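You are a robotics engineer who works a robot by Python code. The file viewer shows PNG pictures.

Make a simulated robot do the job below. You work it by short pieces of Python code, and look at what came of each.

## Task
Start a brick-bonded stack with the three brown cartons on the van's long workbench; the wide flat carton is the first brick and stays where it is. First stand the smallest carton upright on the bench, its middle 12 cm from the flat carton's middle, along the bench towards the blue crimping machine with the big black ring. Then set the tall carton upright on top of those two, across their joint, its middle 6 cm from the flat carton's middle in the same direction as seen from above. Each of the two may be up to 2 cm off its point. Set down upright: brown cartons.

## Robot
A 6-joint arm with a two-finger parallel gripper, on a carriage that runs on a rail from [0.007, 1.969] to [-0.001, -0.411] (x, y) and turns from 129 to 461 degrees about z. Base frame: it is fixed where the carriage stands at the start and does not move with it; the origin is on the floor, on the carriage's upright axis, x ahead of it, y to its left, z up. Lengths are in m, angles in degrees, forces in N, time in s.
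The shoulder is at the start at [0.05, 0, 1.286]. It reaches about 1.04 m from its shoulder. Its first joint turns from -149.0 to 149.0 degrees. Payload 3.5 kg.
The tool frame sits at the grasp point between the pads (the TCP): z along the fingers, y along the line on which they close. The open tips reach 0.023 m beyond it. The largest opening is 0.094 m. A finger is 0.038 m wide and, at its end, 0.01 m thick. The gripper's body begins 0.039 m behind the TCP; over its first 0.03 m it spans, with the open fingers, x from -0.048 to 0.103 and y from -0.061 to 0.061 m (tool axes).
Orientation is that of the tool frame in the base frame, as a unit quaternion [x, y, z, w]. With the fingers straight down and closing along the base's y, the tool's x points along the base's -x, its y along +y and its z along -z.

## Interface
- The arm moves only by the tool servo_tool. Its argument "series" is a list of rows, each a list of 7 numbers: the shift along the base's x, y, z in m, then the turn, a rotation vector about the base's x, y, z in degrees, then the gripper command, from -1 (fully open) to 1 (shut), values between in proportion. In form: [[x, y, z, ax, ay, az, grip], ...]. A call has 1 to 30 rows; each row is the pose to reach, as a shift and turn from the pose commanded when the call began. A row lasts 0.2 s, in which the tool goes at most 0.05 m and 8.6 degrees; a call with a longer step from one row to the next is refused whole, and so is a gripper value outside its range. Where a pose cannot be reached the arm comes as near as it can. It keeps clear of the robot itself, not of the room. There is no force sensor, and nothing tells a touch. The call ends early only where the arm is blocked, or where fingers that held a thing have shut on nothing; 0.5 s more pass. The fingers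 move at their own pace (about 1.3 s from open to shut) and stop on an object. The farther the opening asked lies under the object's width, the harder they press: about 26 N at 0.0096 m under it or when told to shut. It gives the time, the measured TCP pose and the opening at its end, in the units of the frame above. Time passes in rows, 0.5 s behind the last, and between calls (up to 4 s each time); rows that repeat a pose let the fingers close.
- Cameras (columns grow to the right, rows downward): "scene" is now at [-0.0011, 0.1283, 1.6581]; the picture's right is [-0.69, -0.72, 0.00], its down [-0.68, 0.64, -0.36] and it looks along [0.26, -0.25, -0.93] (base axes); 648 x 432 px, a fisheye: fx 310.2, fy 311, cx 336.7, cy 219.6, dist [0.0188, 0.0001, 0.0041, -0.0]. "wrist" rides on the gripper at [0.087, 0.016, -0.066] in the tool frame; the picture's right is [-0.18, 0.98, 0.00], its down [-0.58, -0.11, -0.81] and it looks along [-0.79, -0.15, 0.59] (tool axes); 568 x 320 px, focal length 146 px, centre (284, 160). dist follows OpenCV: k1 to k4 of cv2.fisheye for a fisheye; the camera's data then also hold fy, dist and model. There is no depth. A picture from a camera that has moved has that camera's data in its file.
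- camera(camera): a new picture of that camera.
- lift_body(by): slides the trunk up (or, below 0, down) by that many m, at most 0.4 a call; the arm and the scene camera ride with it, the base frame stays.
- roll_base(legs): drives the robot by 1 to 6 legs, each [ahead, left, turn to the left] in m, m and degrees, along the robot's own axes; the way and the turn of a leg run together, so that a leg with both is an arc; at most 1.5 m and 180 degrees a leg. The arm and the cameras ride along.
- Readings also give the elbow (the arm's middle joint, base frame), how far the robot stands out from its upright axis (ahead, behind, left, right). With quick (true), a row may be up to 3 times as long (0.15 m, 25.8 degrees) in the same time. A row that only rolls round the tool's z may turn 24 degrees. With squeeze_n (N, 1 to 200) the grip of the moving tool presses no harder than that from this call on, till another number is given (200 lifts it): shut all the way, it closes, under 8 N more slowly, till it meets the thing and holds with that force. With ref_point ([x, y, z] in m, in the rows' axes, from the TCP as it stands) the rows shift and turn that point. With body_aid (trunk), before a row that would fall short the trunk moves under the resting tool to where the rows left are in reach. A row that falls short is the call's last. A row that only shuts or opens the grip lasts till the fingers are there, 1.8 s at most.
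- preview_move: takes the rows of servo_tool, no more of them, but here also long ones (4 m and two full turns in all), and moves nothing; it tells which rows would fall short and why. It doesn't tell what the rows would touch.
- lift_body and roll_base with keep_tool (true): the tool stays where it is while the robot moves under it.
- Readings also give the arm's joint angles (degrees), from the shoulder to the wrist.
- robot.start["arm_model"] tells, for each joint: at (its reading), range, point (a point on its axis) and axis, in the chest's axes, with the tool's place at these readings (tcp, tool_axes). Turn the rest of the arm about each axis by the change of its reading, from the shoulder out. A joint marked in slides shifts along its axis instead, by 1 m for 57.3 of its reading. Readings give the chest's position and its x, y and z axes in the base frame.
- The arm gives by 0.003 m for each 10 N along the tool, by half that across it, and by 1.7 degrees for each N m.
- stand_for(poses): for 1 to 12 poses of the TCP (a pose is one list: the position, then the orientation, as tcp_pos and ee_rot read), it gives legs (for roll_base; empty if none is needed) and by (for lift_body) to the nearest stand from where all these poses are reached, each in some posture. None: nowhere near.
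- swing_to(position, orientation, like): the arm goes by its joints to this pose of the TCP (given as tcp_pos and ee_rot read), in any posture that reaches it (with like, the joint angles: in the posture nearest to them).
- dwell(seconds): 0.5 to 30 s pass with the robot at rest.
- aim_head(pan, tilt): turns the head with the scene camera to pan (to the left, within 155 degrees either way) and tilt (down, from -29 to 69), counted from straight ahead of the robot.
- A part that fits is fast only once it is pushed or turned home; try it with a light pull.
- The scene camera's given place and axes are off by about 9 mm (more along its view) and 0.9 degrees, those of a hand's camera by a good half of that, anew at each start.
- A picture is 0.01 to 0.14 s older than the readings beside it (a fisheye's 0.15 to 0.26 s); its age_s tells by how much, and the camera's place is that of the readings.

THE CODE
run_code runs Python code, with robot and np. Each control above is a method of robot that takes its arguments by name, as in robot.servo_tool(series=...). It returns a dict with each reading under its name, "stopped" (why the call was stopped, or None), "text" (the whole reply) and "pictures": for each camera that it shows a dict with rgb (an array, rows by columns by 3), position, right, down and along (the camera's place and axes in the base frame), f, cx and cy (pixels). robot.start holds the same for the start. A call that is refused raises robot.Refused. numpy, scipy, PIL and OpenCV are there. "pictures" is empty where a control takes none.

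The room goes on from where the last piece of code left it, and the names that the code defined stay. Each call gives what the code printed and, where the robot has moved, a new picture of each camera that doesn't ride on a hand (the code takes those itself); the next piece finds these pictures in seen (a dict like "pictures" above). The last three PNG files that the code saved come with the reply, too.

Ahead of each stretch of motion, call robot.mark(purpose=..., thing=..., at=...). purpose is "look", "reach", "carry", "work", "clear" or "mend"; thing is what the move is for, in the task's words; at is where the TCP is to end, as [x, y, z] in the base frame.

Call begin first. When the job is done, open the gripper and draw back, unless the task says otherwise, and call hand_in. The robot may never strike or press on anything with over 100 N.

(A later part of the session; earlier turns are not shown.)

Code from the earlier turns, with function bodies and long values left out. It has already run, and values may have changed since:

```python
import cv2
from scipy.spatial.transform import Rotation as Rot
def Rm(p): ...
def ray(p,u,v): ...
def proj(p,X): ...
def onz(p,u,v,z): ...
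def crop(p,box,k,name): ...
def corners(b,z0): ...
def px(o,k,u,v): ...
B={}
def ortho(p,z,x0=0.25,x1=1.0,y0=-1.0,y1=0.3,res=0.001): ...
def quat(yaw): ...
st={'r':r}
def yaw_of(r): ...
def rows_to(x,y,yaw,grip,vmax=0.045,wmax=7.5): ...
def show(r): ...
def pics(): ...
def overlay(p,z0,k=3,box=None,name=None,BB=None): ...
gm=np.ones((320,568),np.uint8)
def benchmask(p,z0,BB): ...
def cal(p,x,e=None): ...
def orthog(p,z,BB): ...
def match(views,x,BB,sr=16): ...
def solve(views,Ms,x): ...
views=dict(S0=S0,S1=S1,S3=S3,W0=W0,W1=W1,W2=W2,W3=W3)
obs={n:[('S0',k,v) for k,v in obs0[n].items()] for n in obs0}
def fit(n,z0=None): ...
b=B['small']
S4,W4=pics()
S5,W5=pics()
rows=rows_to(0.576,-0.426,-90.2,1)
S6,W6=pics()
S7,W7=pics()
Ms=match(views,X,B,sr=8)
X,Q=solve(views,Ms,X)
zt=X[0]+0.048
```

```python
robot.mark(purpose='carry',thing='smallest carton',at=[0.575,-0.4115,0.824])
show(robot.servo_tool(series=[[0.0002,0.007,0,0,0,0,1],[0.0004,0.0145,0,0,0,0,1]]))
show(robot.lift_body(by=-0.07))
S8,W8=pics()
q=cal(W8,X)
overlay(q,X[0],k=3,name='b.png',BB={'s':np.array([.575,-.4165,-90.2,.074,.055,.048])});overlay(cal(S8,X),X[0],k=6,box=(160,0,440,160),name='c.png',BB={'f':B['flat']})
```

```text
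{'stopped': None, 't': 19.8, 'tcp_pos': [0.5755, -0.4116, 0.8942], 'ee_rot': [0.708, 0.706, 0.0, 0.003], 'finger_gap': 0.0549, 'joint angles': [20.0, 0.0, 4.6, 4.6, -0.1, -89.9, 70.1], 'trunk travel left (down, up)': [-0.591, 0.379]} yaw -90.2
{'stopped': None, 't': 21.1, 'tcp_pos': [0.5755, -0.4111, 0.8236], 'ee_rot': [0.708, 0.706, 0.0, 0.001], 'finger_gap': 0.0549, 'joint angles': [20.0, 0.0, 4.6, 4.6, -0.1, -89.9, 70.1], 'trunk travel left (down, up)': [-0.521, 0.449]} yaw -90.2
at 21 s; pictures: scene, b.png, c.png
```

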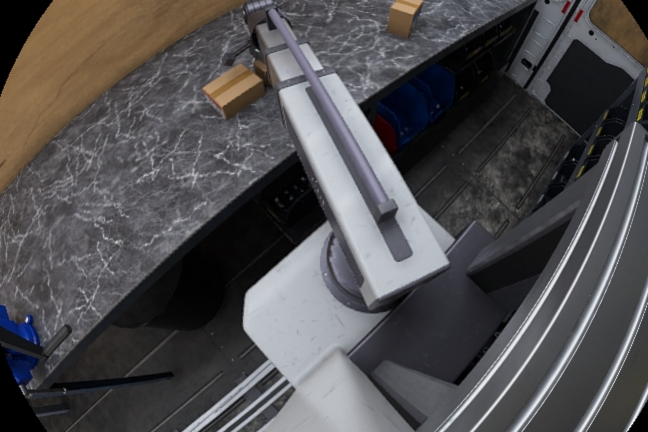

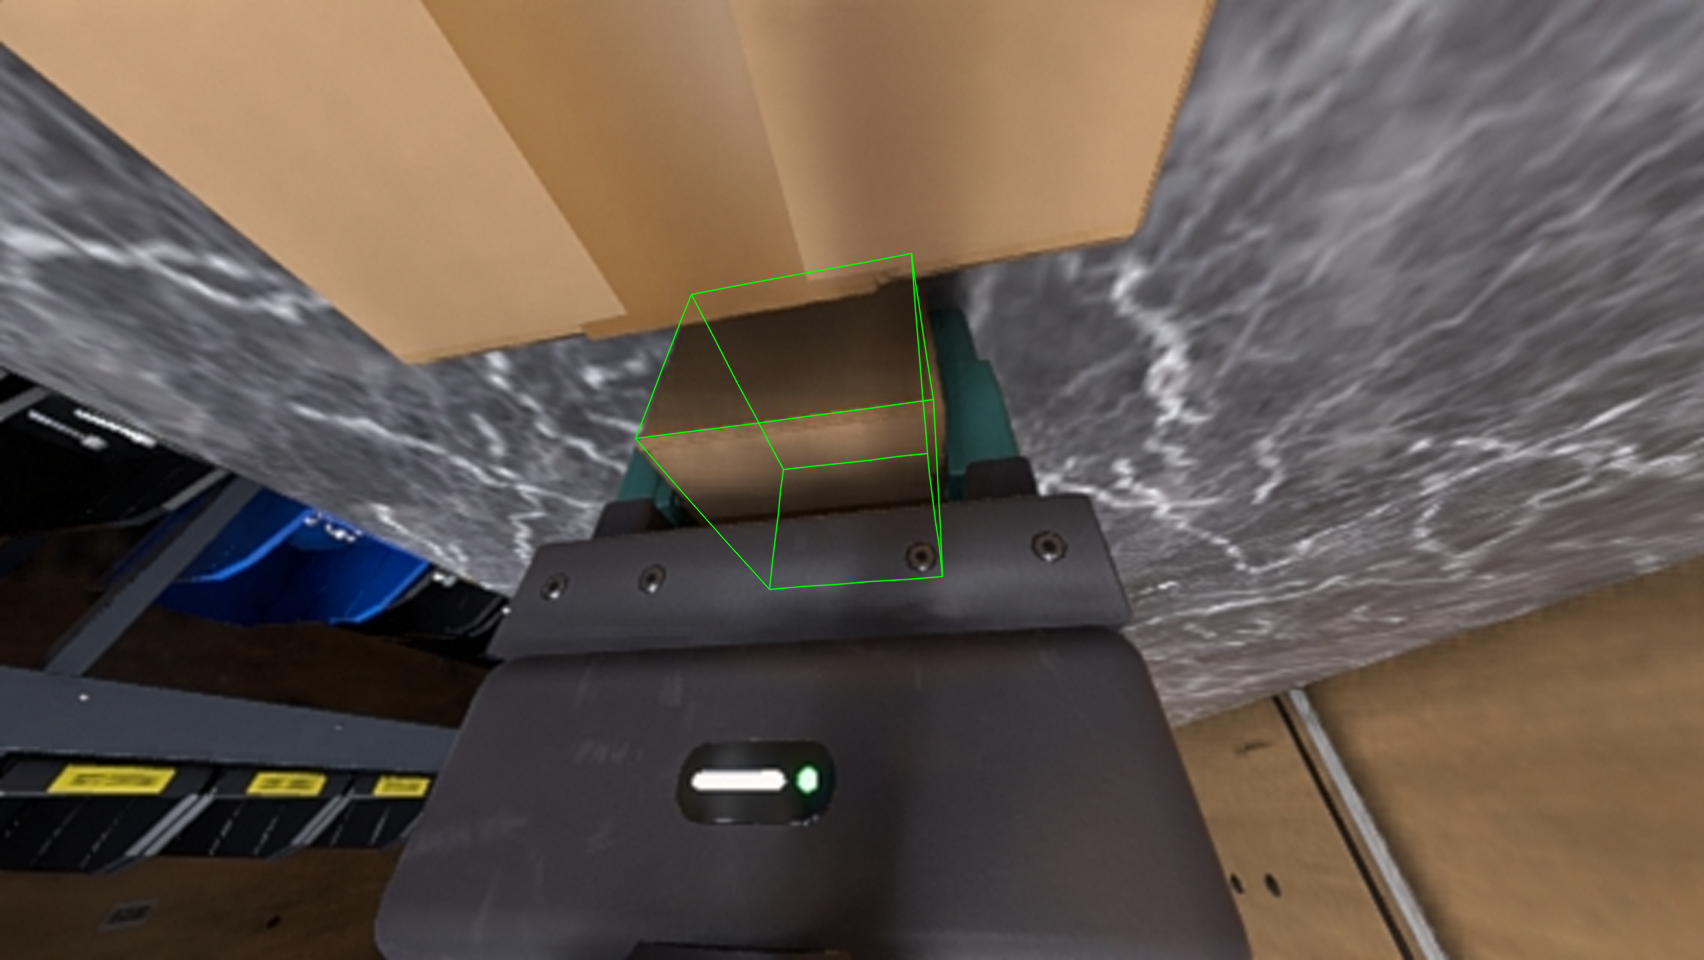

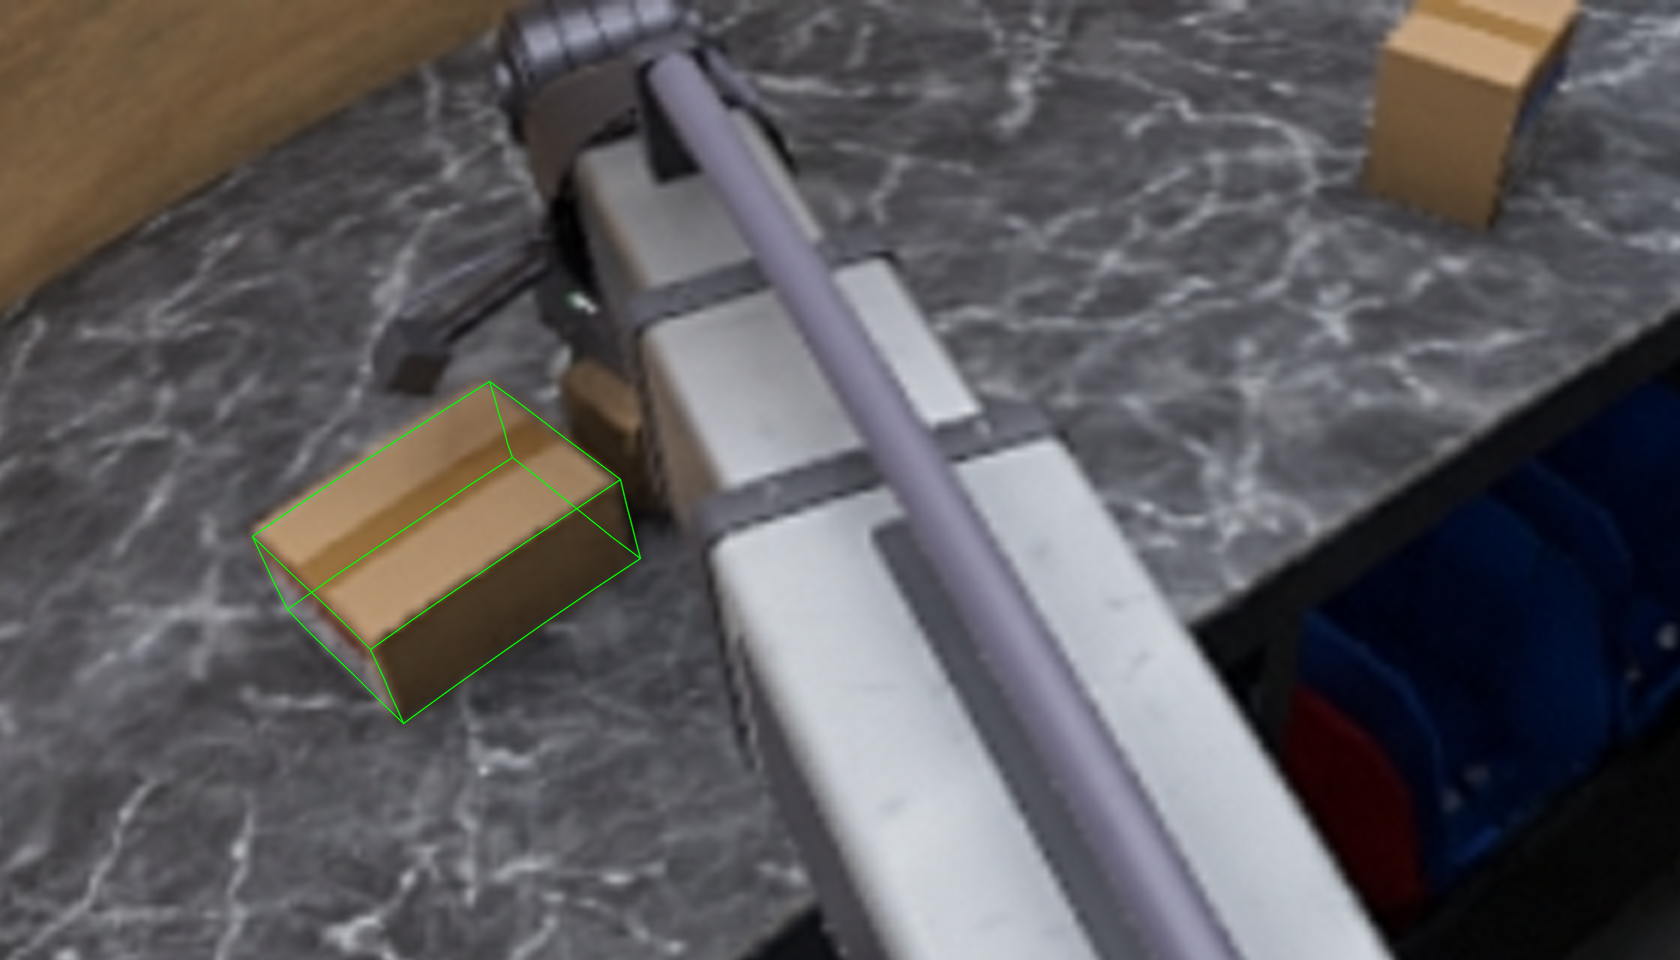

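```python
robot.mark(purpose='clear',thing='smallest carton',at=[0.575,-0.4115,0.934])
show(robot.servo_tool(series=[[0,0,0,0,0,0,-1]]))
S9,W9=pics()
assert st['r']['finger_gap']>0.085
show(robot.lift_body(by=0.11))
S10,W10=pics()
assert st['r']['stopped'] is None
b=B['tall']
robot.mark(purpose='reach',thing='tall carton',at=[float(b[0]),float(b[1]),0.856])
show(robot.servo_tool(series=rows_to(b[0]-0.001,b[1]+0.001,b[2]-90,-1)))
S11,W11=pics()
B['small0']=B['small'].copy(); B['small']=np.array([.575,-.4165,-90.2,.074,.055,.048]); small0=B.pop('small0')
overlay(cal(W10,X),X[0],k=3,name='a.png');overlay(cal(W11,X),X[0],k=3,name='b.png');overlay(cal(S11,X),X[0],k=6,box=(160,0,440,160),name='c.png')
```

```text
{'stopped': None, 't': 22.2, 'tcp_pos': [0.5755, -0.4111, 0.8238], 'ee_rot': [0.708, 0.706, 0.0, 0.001], 'finger_gap': 0.0937, 'joint angles': [20.0, 0.0, 4.6, 4.6, -0.1, -89.9, 70.1], 'trunk travel left (down, up)': [-0.521, 0.449]} yaw -90.2
{'stopped': None, 't': 24.0, 'tcp_pos': [0.5763, -0.4114, 0.9341], 'ee_rot': [0.708, 0.706, 0.0, 0.001], 'finger_gap': 0.0937, 'joint angles': [20.0, 0.0, 4.6, 4.6, -0.1, -89.9, 70.1], 'trunk travel left (down, up)': [-0.631, 0.339]} yaw -90.2
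{'stopped': None, 't': 27.2, 'tcp_pos': [0.4837, -0.8525, 0.9335], 'ee_rot': [0.579, 0.815, 0.002, -0.002], 'finger_gap': 0.0937, 'joint angles': [55.4, 0.0, 10.6, 10.6, 0.2, -90.3, 15.3], 'trunk travel left (down, up)': [-0.631, 0.339]} yaw -70.8
at 27 s; pictures: scene, a.png, b.png, c.png
```

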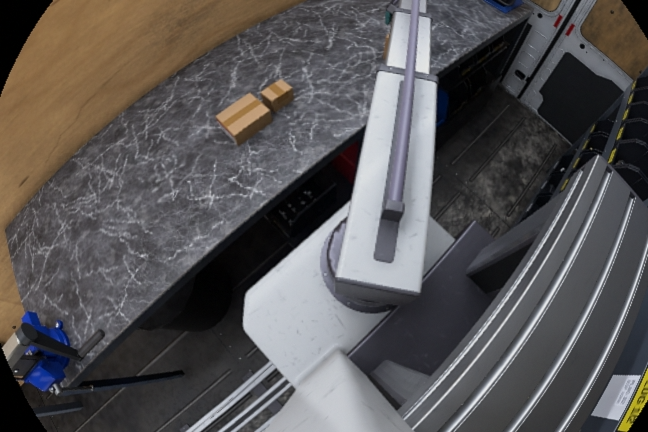

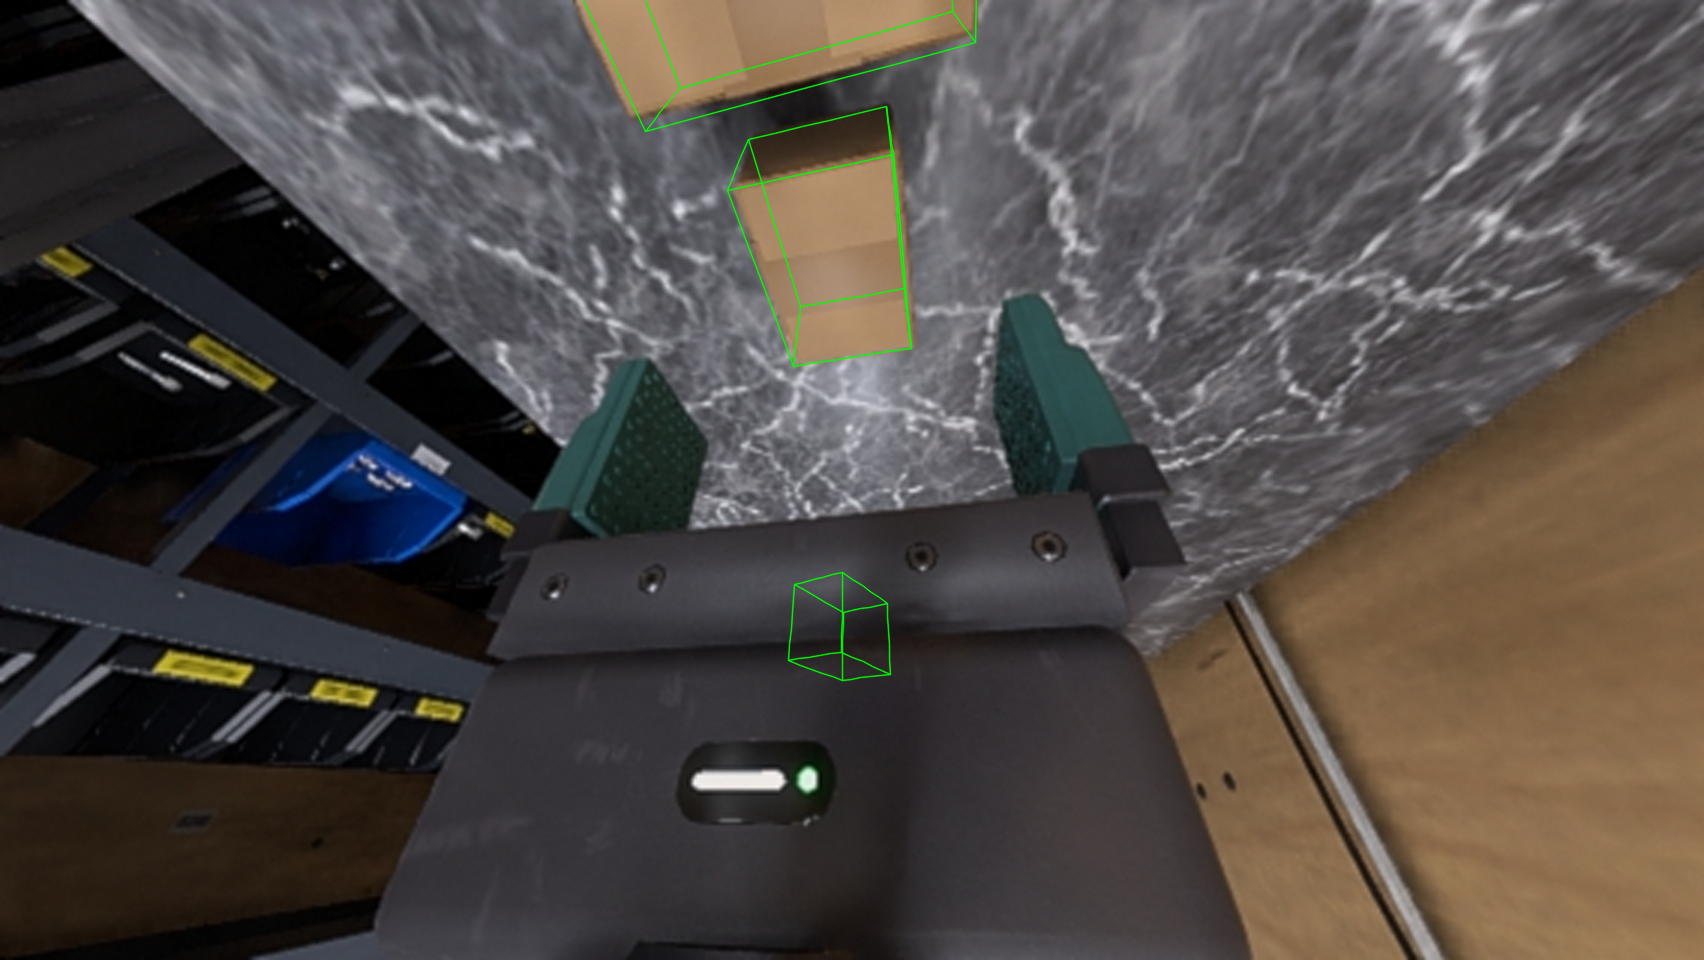

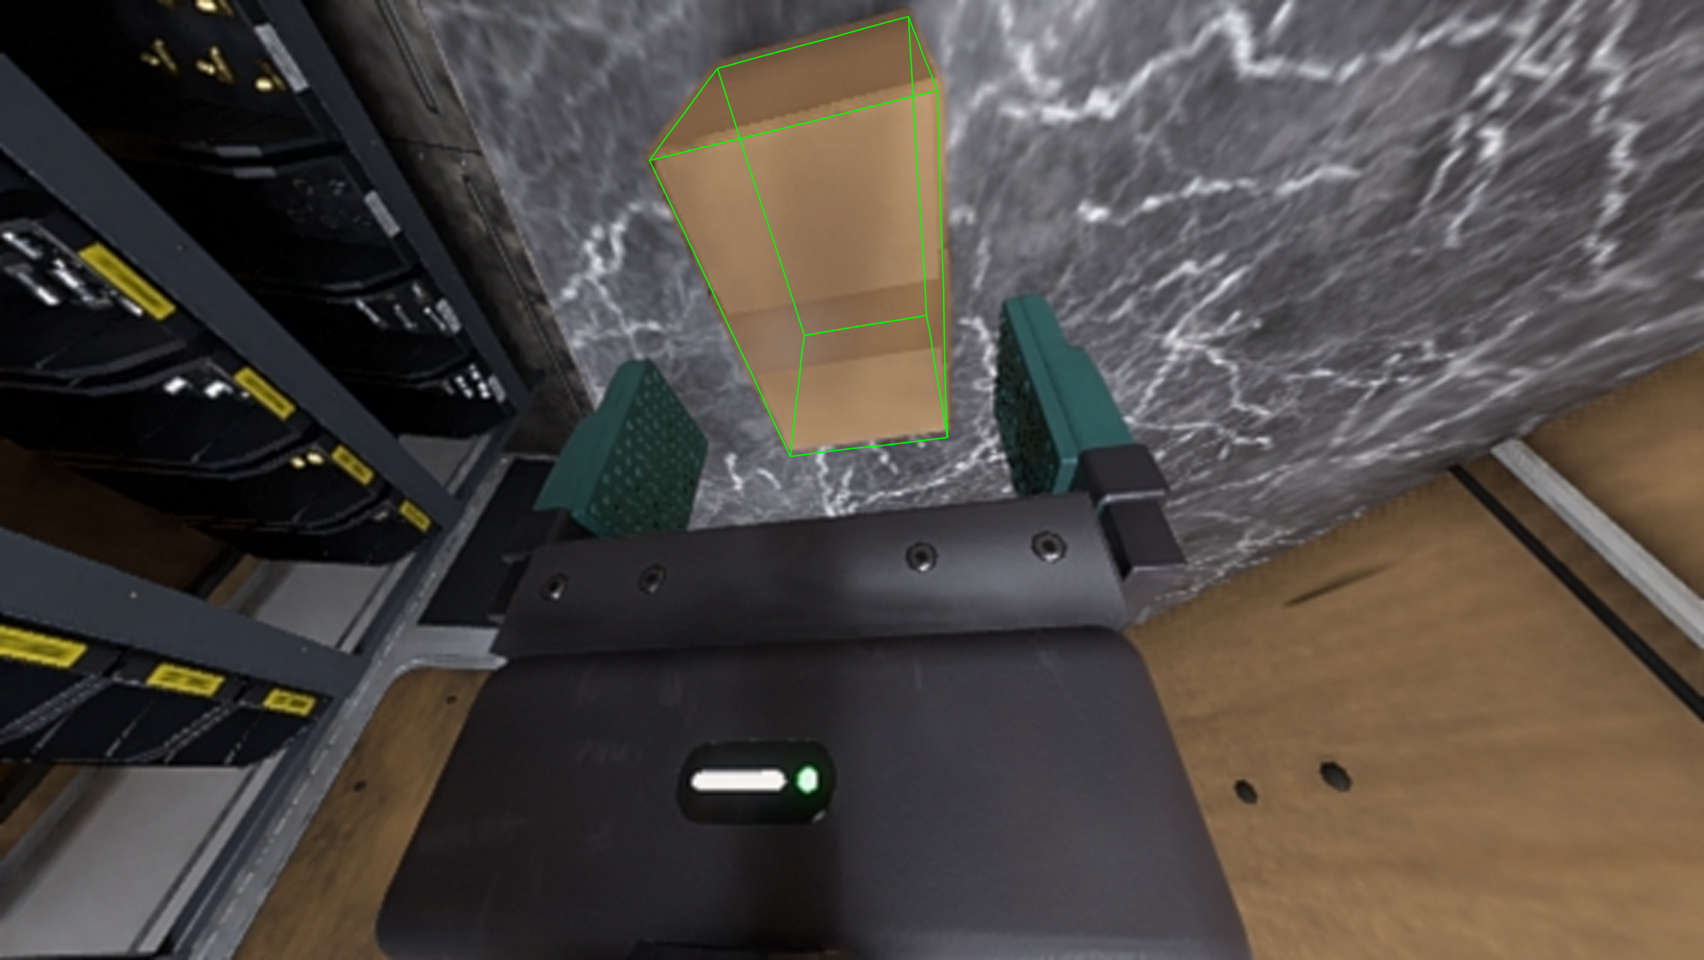

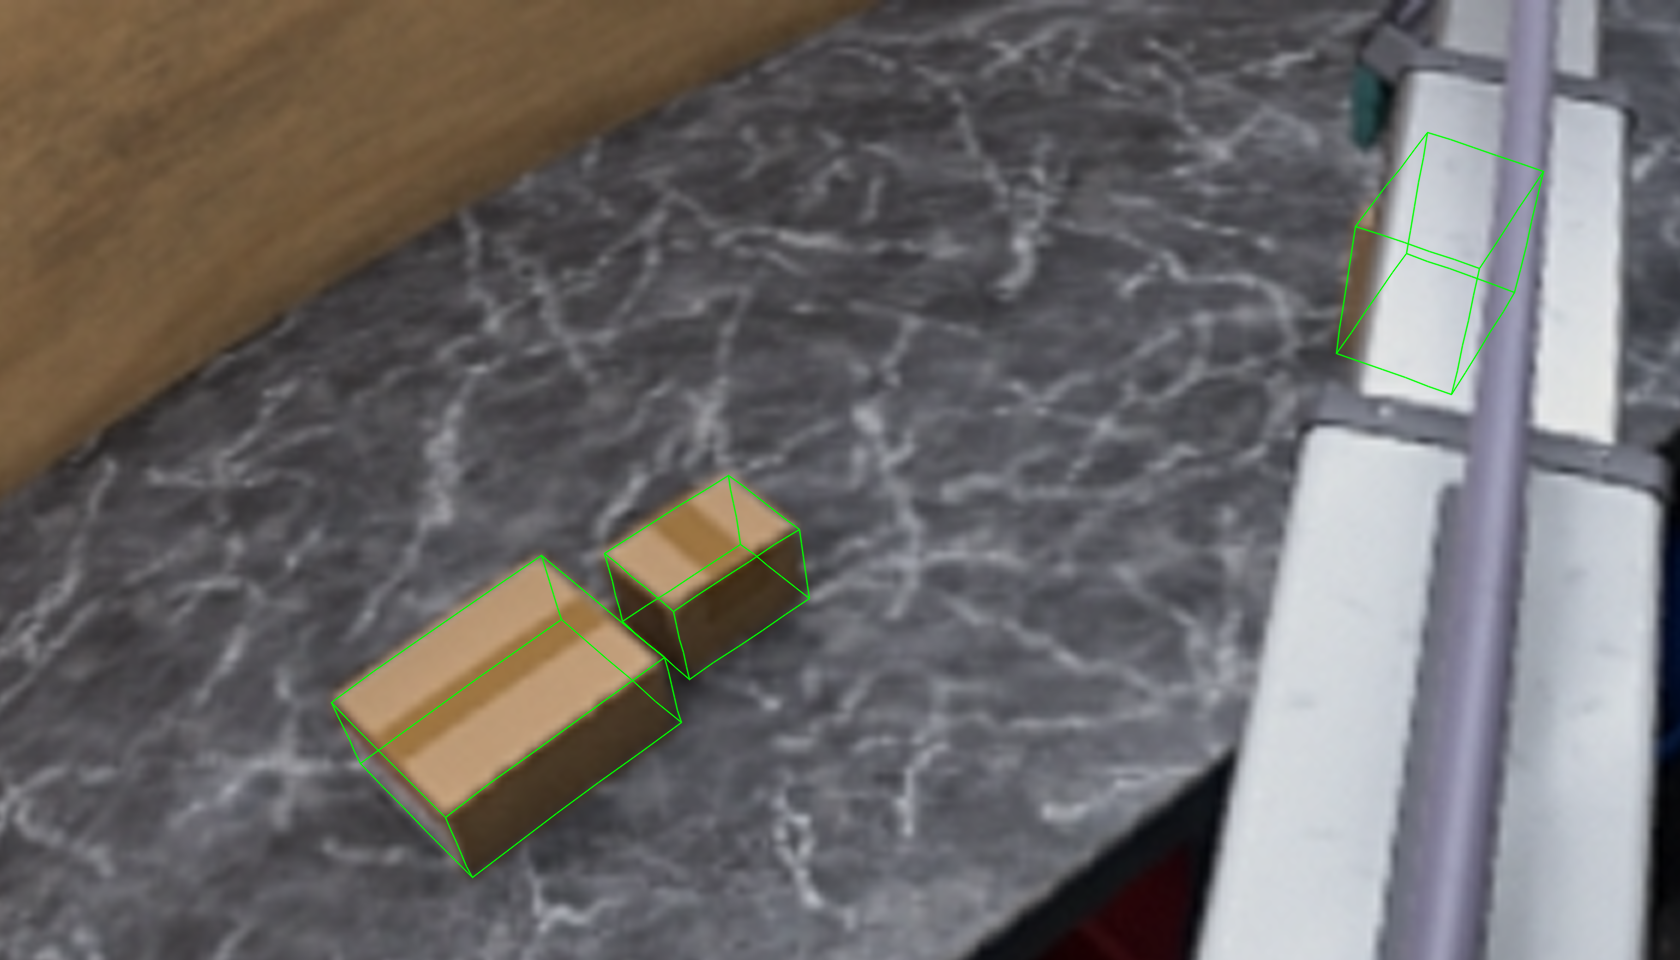

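```python
for n,p in dict(W8=W8,W10=W10,W11=W11,S11=S11,S8=S8).items(): Q[n]=cal(p,X)
def add(n,v,o,k,d): obs[n]+=[(v,c,px(o,k,*u)) for c,u in d.items()]
add('tall','W11',(0,0),3,{(-1,1,1):(649,150),(1,1,1):(941,73),(-1,1,0):(715,63),(1,1,0):(909,8),(-1,-1,1):(789,451),(1,-1,1):(949,429)})
add('flat','W10',(0,0),3,{(-1,-1,1):(636,120),(1,-1,1):(974,32)})
add('flat','W8',(0,0),3,{(-1,-1,1):(407,365),(1,-1,1):(1137,234)})
add('flat','W7',(0,0),3,{(-1,-1,1):(541,98)})
add('flat','S11',(160,0),6,{(1,1,1):(332,700),(1,-1,1):(540,554),(-1,-1,1):(661,657),(-1,1,1):(443,815),(-1,1,0):(472,876)})
obs['small']=[]
add('small','W10',(0,0),3,{(-1,-1,1):(730,186),(-1,1,1):(897,148),(1,-1,1):(794,366),(1,1,1):(913,347),(-1,-1,0):(750,138),(-1,1,0):(888,104)})
add('small','W8',(0,0),3,{(-1,-1,1):(636,440),(-1,1,1):(943,398),(-1,-1,0):(695,292),(-1,1,0):(915,252)})
add('small','S11',(160,0),6,{(-1,1,1):(605,552),(1,1,1):(728,474),(1,-1,1):(799,528),(-1,-1,1):(673,610),(-1,-1,0):(689,679)})
for n in obs: fit(n)
r=st['r']; print('tall in tool',Rot.from_quat(r['ee_rot']).inv().apply(np.r_[B['tall'][:2]-r['tcp_pos'][:2],0]).round(4))
print('small-flat',B['small'][:2]-B['flat'][:2])
```

```text
small [ 5.76100e-01 -4.16000e-01 -9.02013e+01  7.42000e-02  5.53000e-02
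  4.85000e-02] 1.39
flat [ 0.5764 -0.2963  0.2142  0.099   0.1192  0.0506] 2.82
tall [ 0.487  -0.85   19.7922  0.0692  0.1129  0.0868] 0.85
tall in tool [0.0013 0.0039 0.    ]
small-flat [-0.00031014 -0.11961651]
at 27 s; pictures: none, as the robot has not moved
```

```python
robot.mark(purpose='reach',thing='tall carton',at=[0.485,-0.852,0.856])
show(robot.lift_body(by=-0.078))
S12,W12=pics()
assert st['r']['stopped'] is None
show(robot.servo_tool(series=[[0,0,0,0,0,0,1]],squeeze_n=22))
G2=st['r']
S13,W13=pics()
overlay(cal(W12,X),X[0],k=2,name='a.png');overlay(cal(W13,X),X[0],k=2,name='b.png')
```

```text
{'stopped': None, 't': 28.6, 'tcp_pos': [0.4853, -0.8507, 0.8556], 'ee_rot': [0.58, 0.815, 0.001, -0.002], 'finger_gap': 0.0937, 'joint angles': [55.4, 0.0, 10.6, 10.6, 0.1, -90.3, 15.3], 'trunk travel left (down, up)': [-0.553, 0.417]} yaw -70.9
{'stopped': None, 't': 29.9, 'tcp_pos': [0.4855, -0.8506, 0.8555], 'ee_rot': [0.579, 0.815, 0.002, -0.002], 'finger_gap': 0.069, 'joint angles': [55.4, 0.0, 10.6, 10.6, 0.1, -90.3, 15.3], 'trunk travel left (down, up)': [-0.553, 0.417]} yaw -70.8
at 30 s; pictures: scene, a.png, b.png
```

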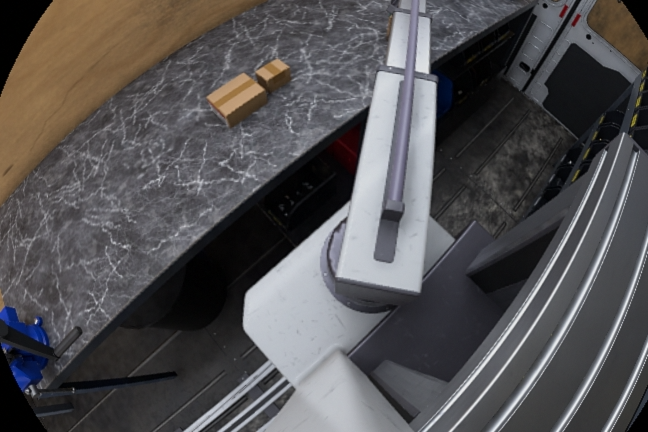

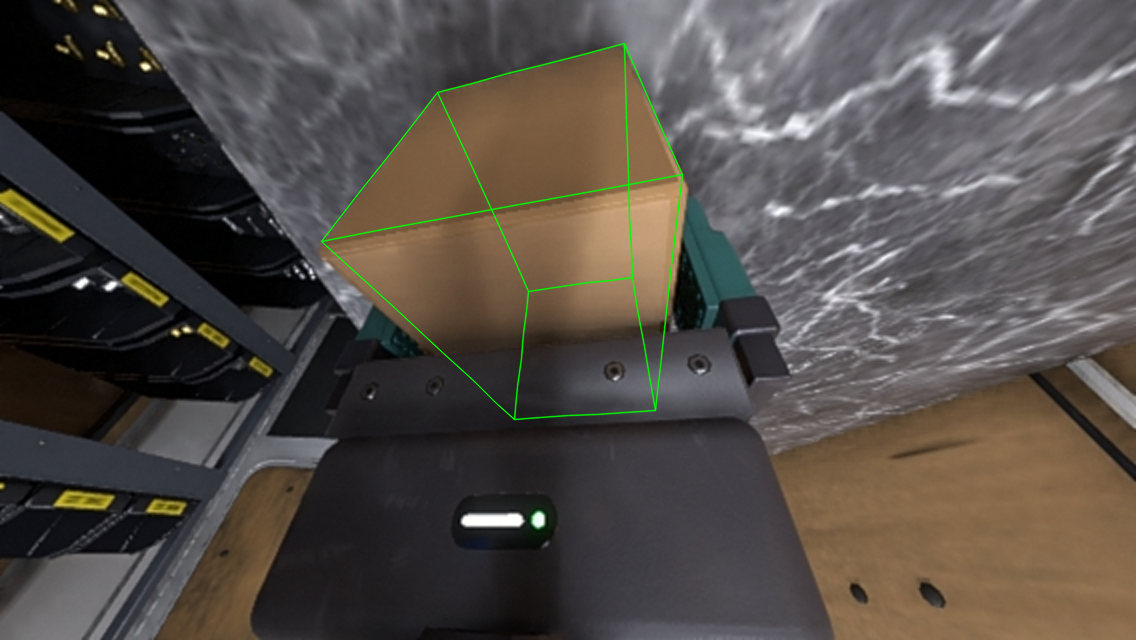

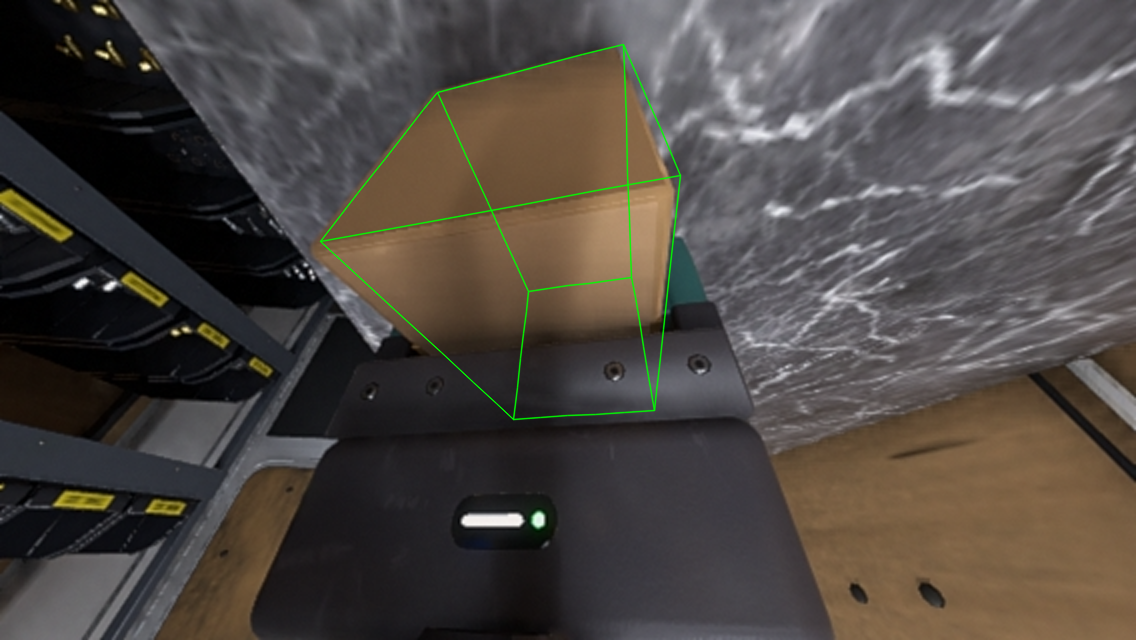

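```python
robot.mark(purpose='carry',thing='tall carton',at=[0.576,-0.356,0.904])
show(robot.lift_body(by=0.08))
S14,W14=pics()
assert st['r']['stopped'] is None and st['r']['finger_gap']>0.065
show(robot.servo_tool(series=rows_to(0.576,-0.3565,-90.2,1)))
S15,W15=pics()
r=st['r']; tall0=B['tall'].copy()
def ovh(p,dz,name,k,box=None):
    q=cal(p,X); overlay(q,X[0]+dz,k=k,name=name,box=box,BB={'t':np.r_[st['r']['tcp_pos'][:2],yaw_of(st['r'])+90,tall0[3:5],0.088]})
ovh(W15,.08,'a.png',3); ovh(S15,.08,'b.png',8,(170,0,360,160))
```

```text
{'stopped': None, 't': 31.5, 'tcp_pos': [0.4853, -0.851, 0.9362], 'ee_rot': [0.579, 0.815, 0.002, -0.002], 'finger_gap': 0.0689, 'joint angles': [55.4, 0.0, 10.6, 10.6, 0.1, -90.3, 15.3], 'trunk travel left (down, up)': [-0.633, 0.337]} yaw -70.8
{'stopped': None, 't': 34.9, 'tcp_pos': [0.5756, -0.3572, 0.9363], 'ee_rot': [0.707, 0.708, 0.001, -0.002], 'finger_gap': 0.0689, 'joint angles': [14.7, 0.0, 4.1, 4.1, 0.2, -90.1, 75.3], 'trunk travel left (down, up)': [-0.633, 0.337]} yaw -89.9
at 35 s; pictures: scene, a.png, b.png
```

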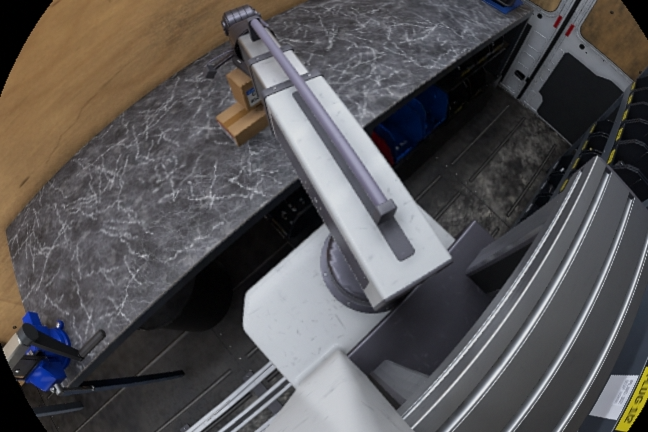

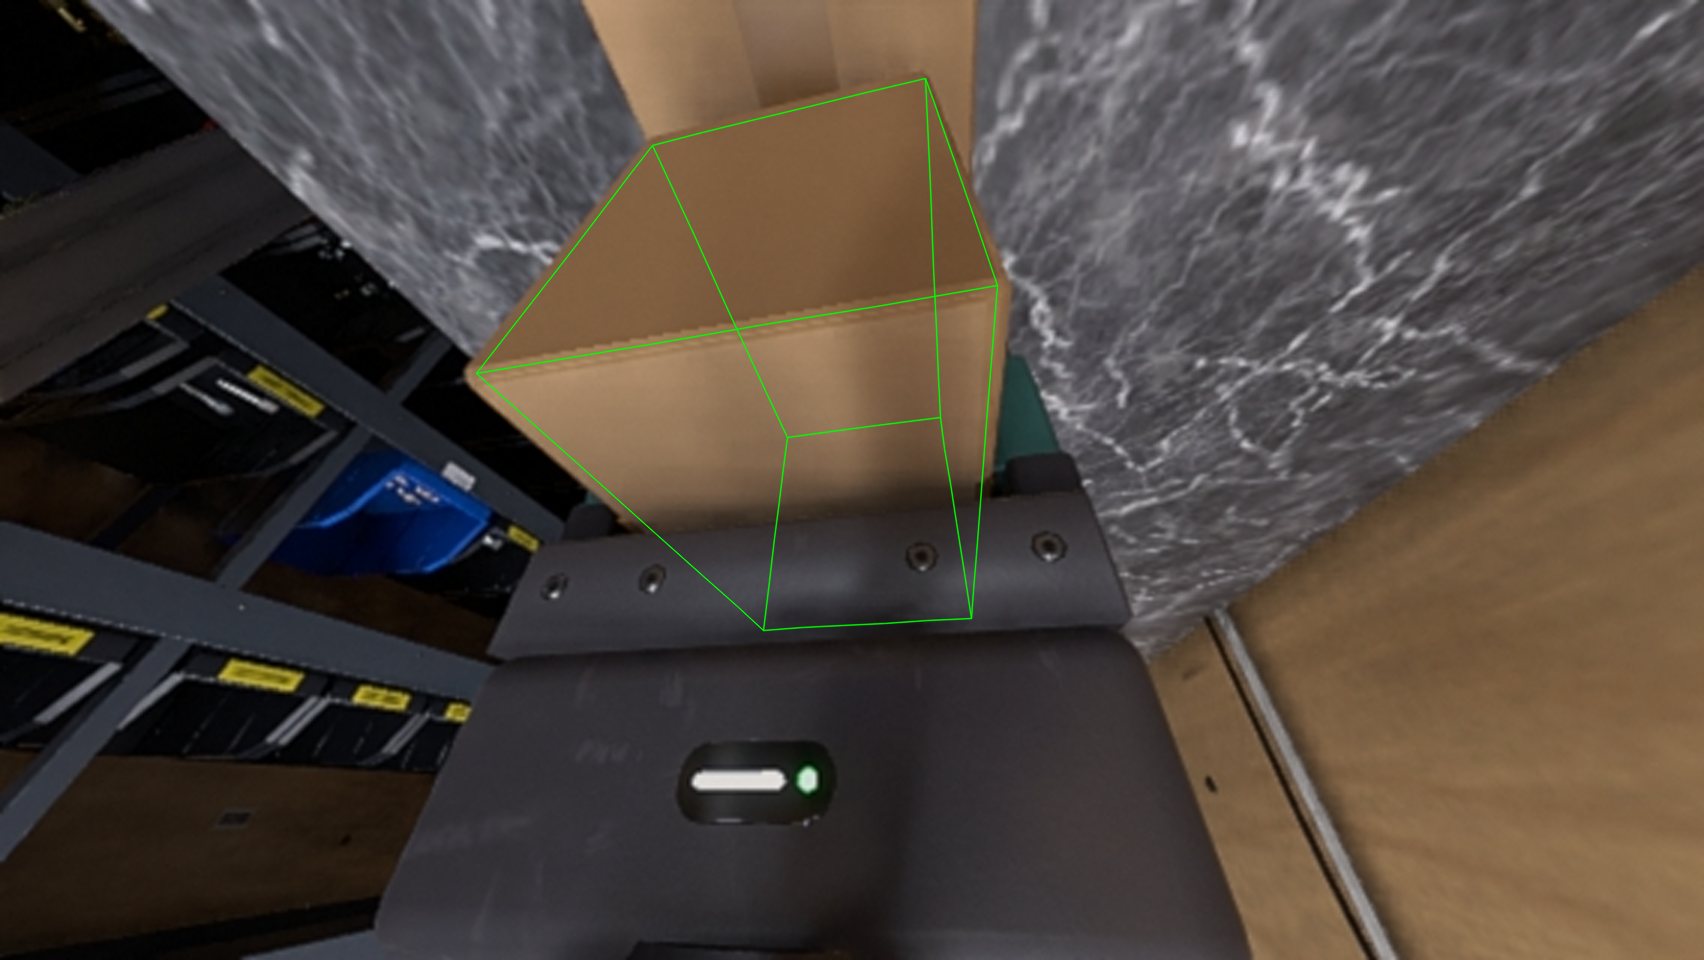

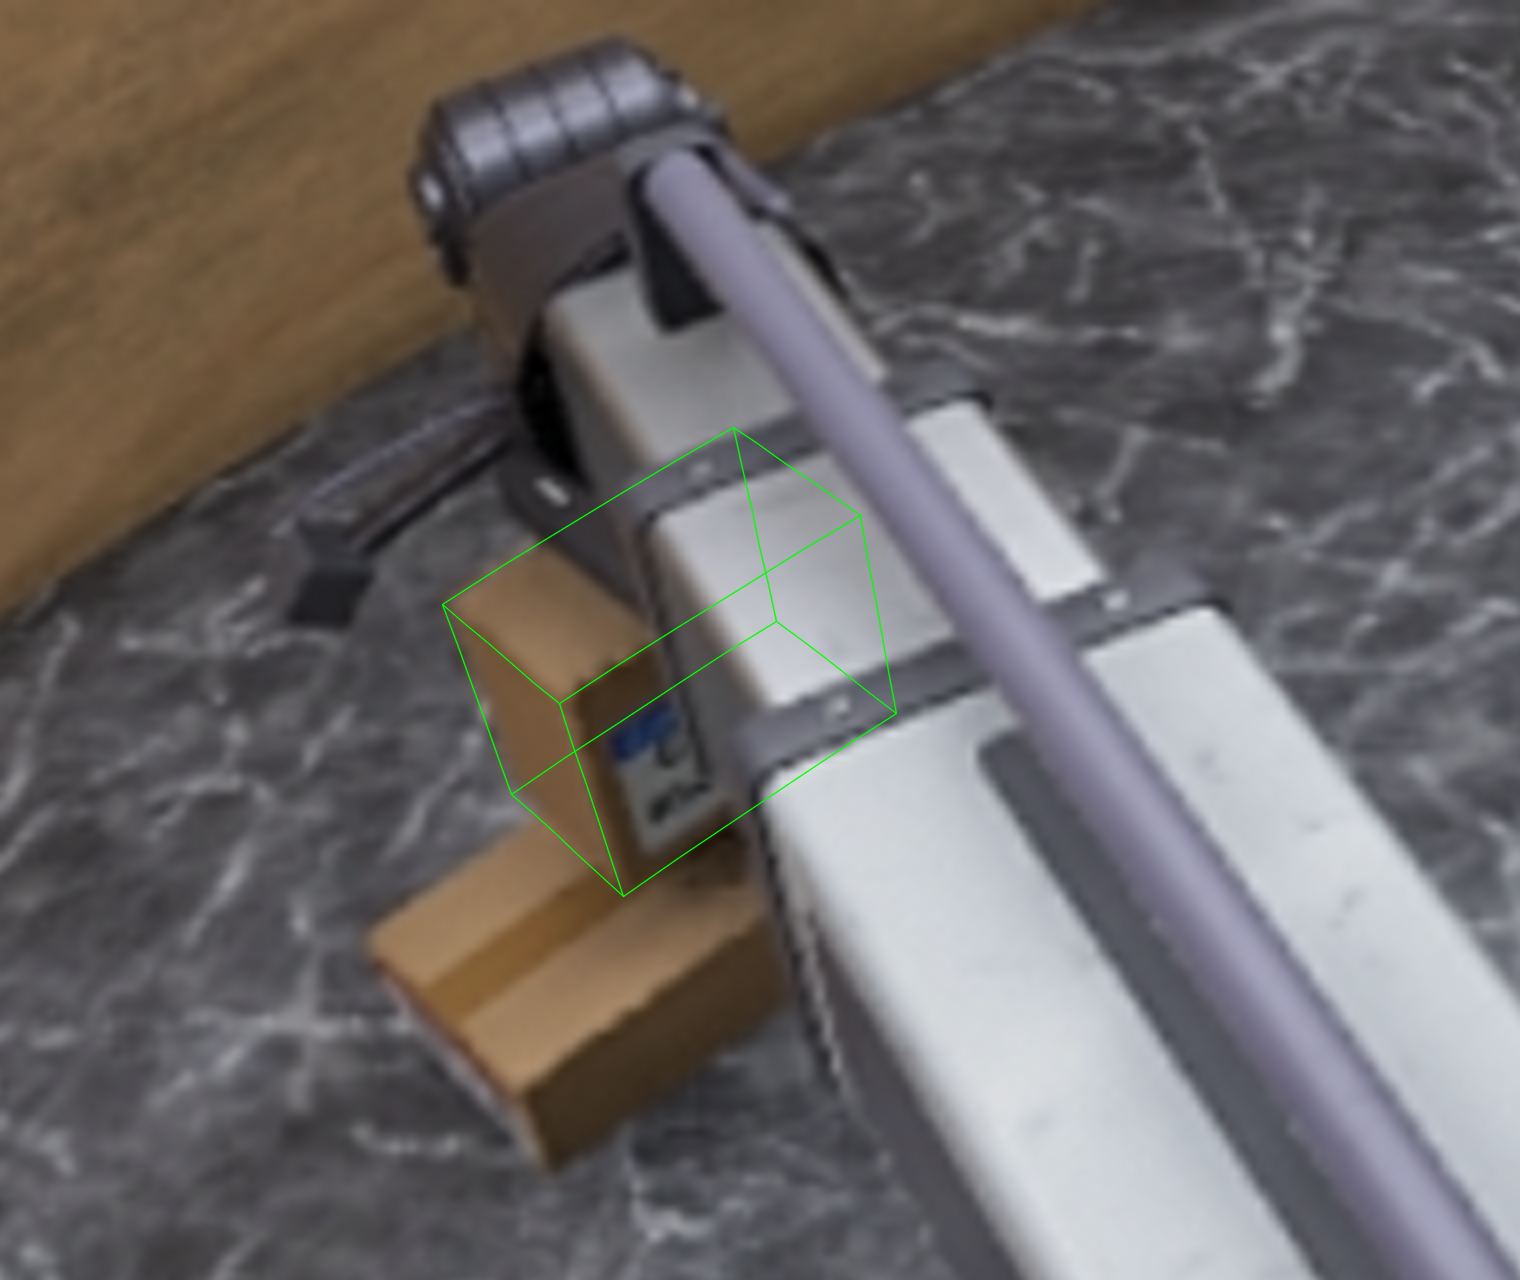

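```python
robot.mark(purpose='carry',thing='tall carton',at=[0.576,-0.356,0.904])
show(robot.lift_body(by=-0.032))
S16,W16=pics()
ovh(W16,.048,'a.png',3); crop(S16,(190,30,300,150),10,'b.png')
print(W16['position'],W15['position'])
```

```text
{'stopped': None, 't': 36.0, 'tcp_pos': [0.5749, -0.3586, 0.9047], 'ee_rot': [0.707, 0.708, 0.001, -0.001], 'finger_gap': 0.069, 'joint angles': [14.7, 0.0, 4.2, 4.2, 0.3, -90.1, 75.2], 'trunk travel left (down, up)': [-0.601, 0.369]} yaw -89.9
[ 0.5903 -0.2711  0.9716] [ 0.5918 -0.2697  1.0034]
at 36 s; pictures: scene, a.png, b.png
```

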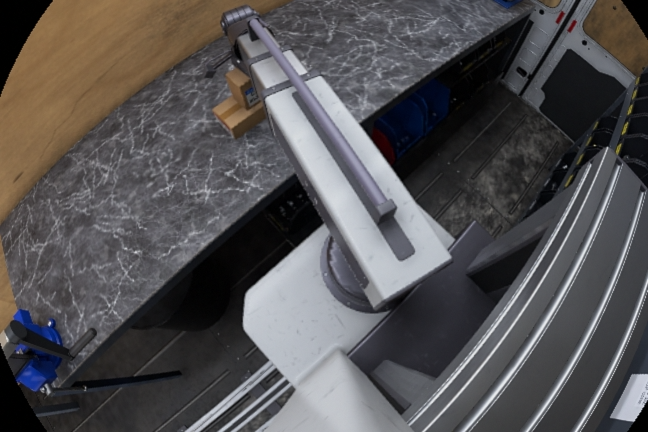

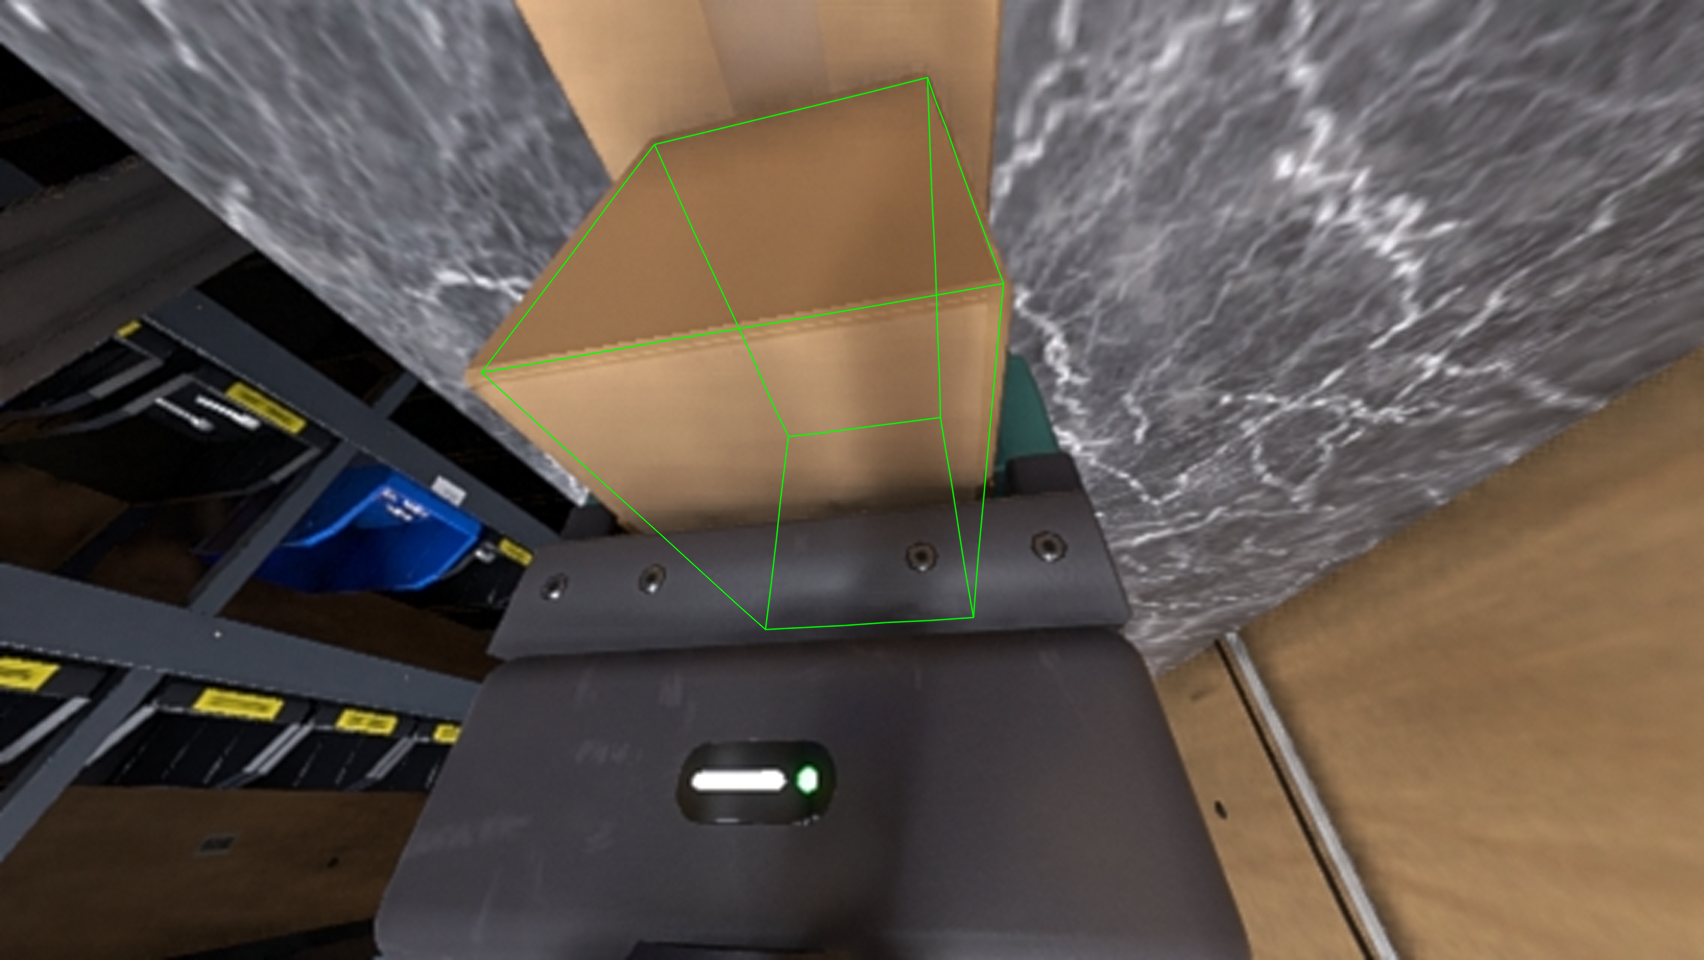

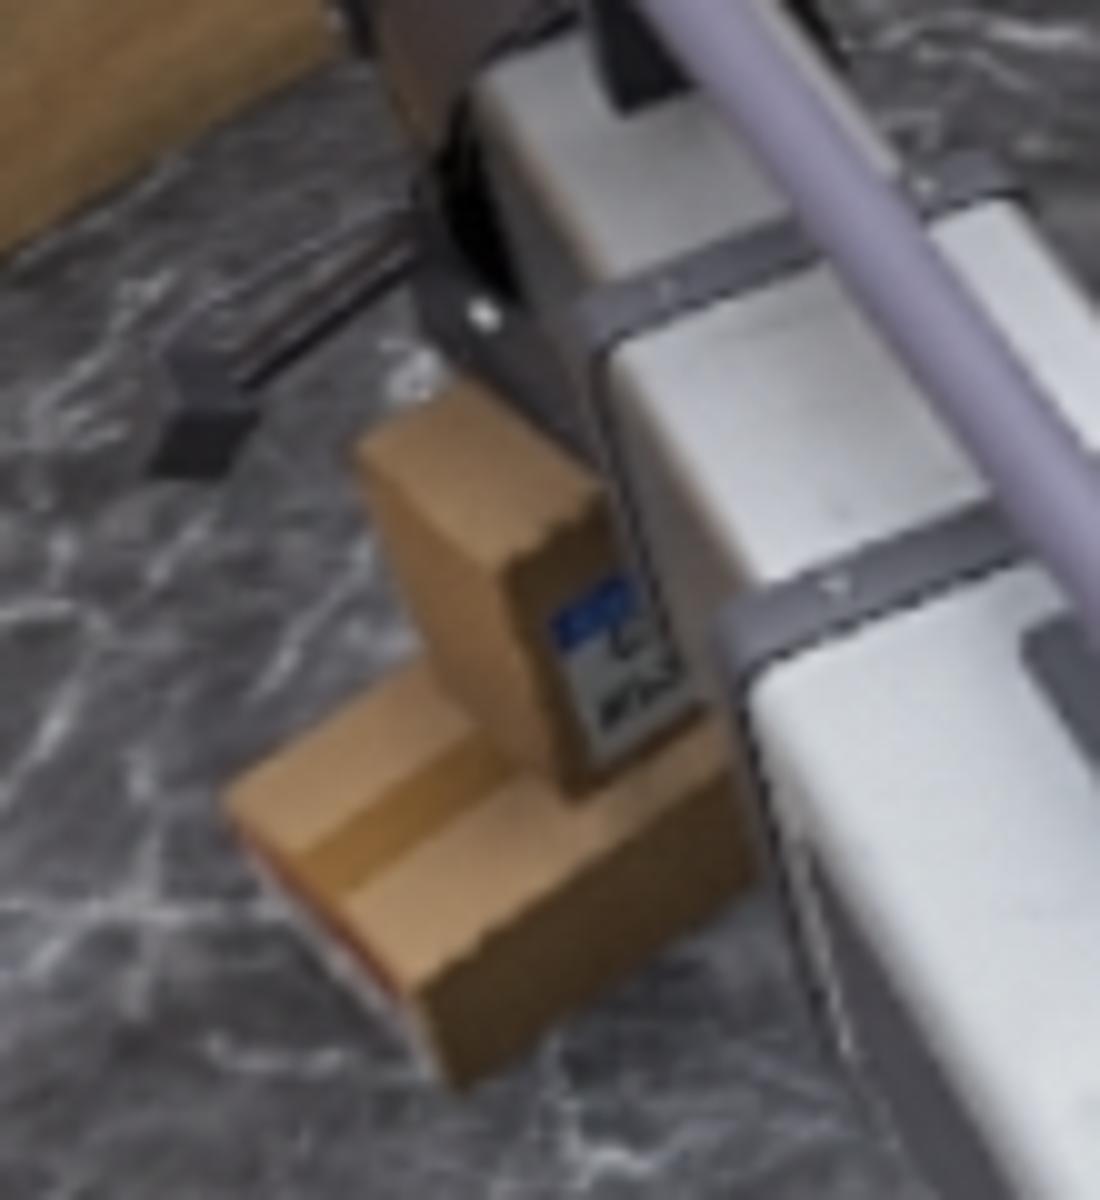

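```python
robot.mark(purpose='clear',thing='tall carton',at=[0.42,-0.55,1.005])
show(robot.servo_tool(series=[[0,0,0,0,0,0,-1]]))
S17,W17=pics()
assert st['r']['finger_gap']>0.088
show(robot.lift_body(by=0.10))
S18,W18=pics()
assert st['r']['stopped'] is None
show(robot.servo_tool(series=rows_to(0.42,-0.55,-90,-1)))
S19,W19=pics()
crop(W17,(0,0,568,320),2,'a.png');crop(W18,(0,0,568,320),3,'b.png');crop(S19,(210,65,320,170),12,'c.png')
```

```text
{'stopped': None, 't': 36.9, 'tcp_pos': [0.5752, -0.357, 0.9045], 'ee_rot': [0.707, 0.708, 0.001, -0.001], 'finger_gap': 0.0941, 'joint angles': [14.7, 0.0, 4.1, 4.1, 0.2, -90.0, 75.2], 'trunk travel left (down, up)': [-0.601, 0.369]} yaw -89.9
{'stopped': None, 't': 38.6, 'tcp_pos': [0.5753, -0.3571, 1.0042], 'ee_rot': [0.707, 0.708, 0.001, -0.001], 'finger_gap': 0.0941, 'joint angles': [14.7, 0.0, 4.1, 4.1, 0.2, -90.0, 75.2], 'trunk travel left (down, up)': [-0.701, 0.269]} yaw -89.9
{'stopped': None, 't': 40.4, 'tcp_pos': [0.4196, -0.551, 1.003], 'ee_rot': [0.707, 0.707, 0.003, -0.002], 'finger_gap': 0.0941, 'joint angles': [41.8, 0.0, 2.8, 2.8, 0.3, -90.1, 48.1], 'trunk travel left (down, up)': [-0.701, 0.269]} yaw -90.0
at 40 s; pictures: scene, a.png, b.png, c.png
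```

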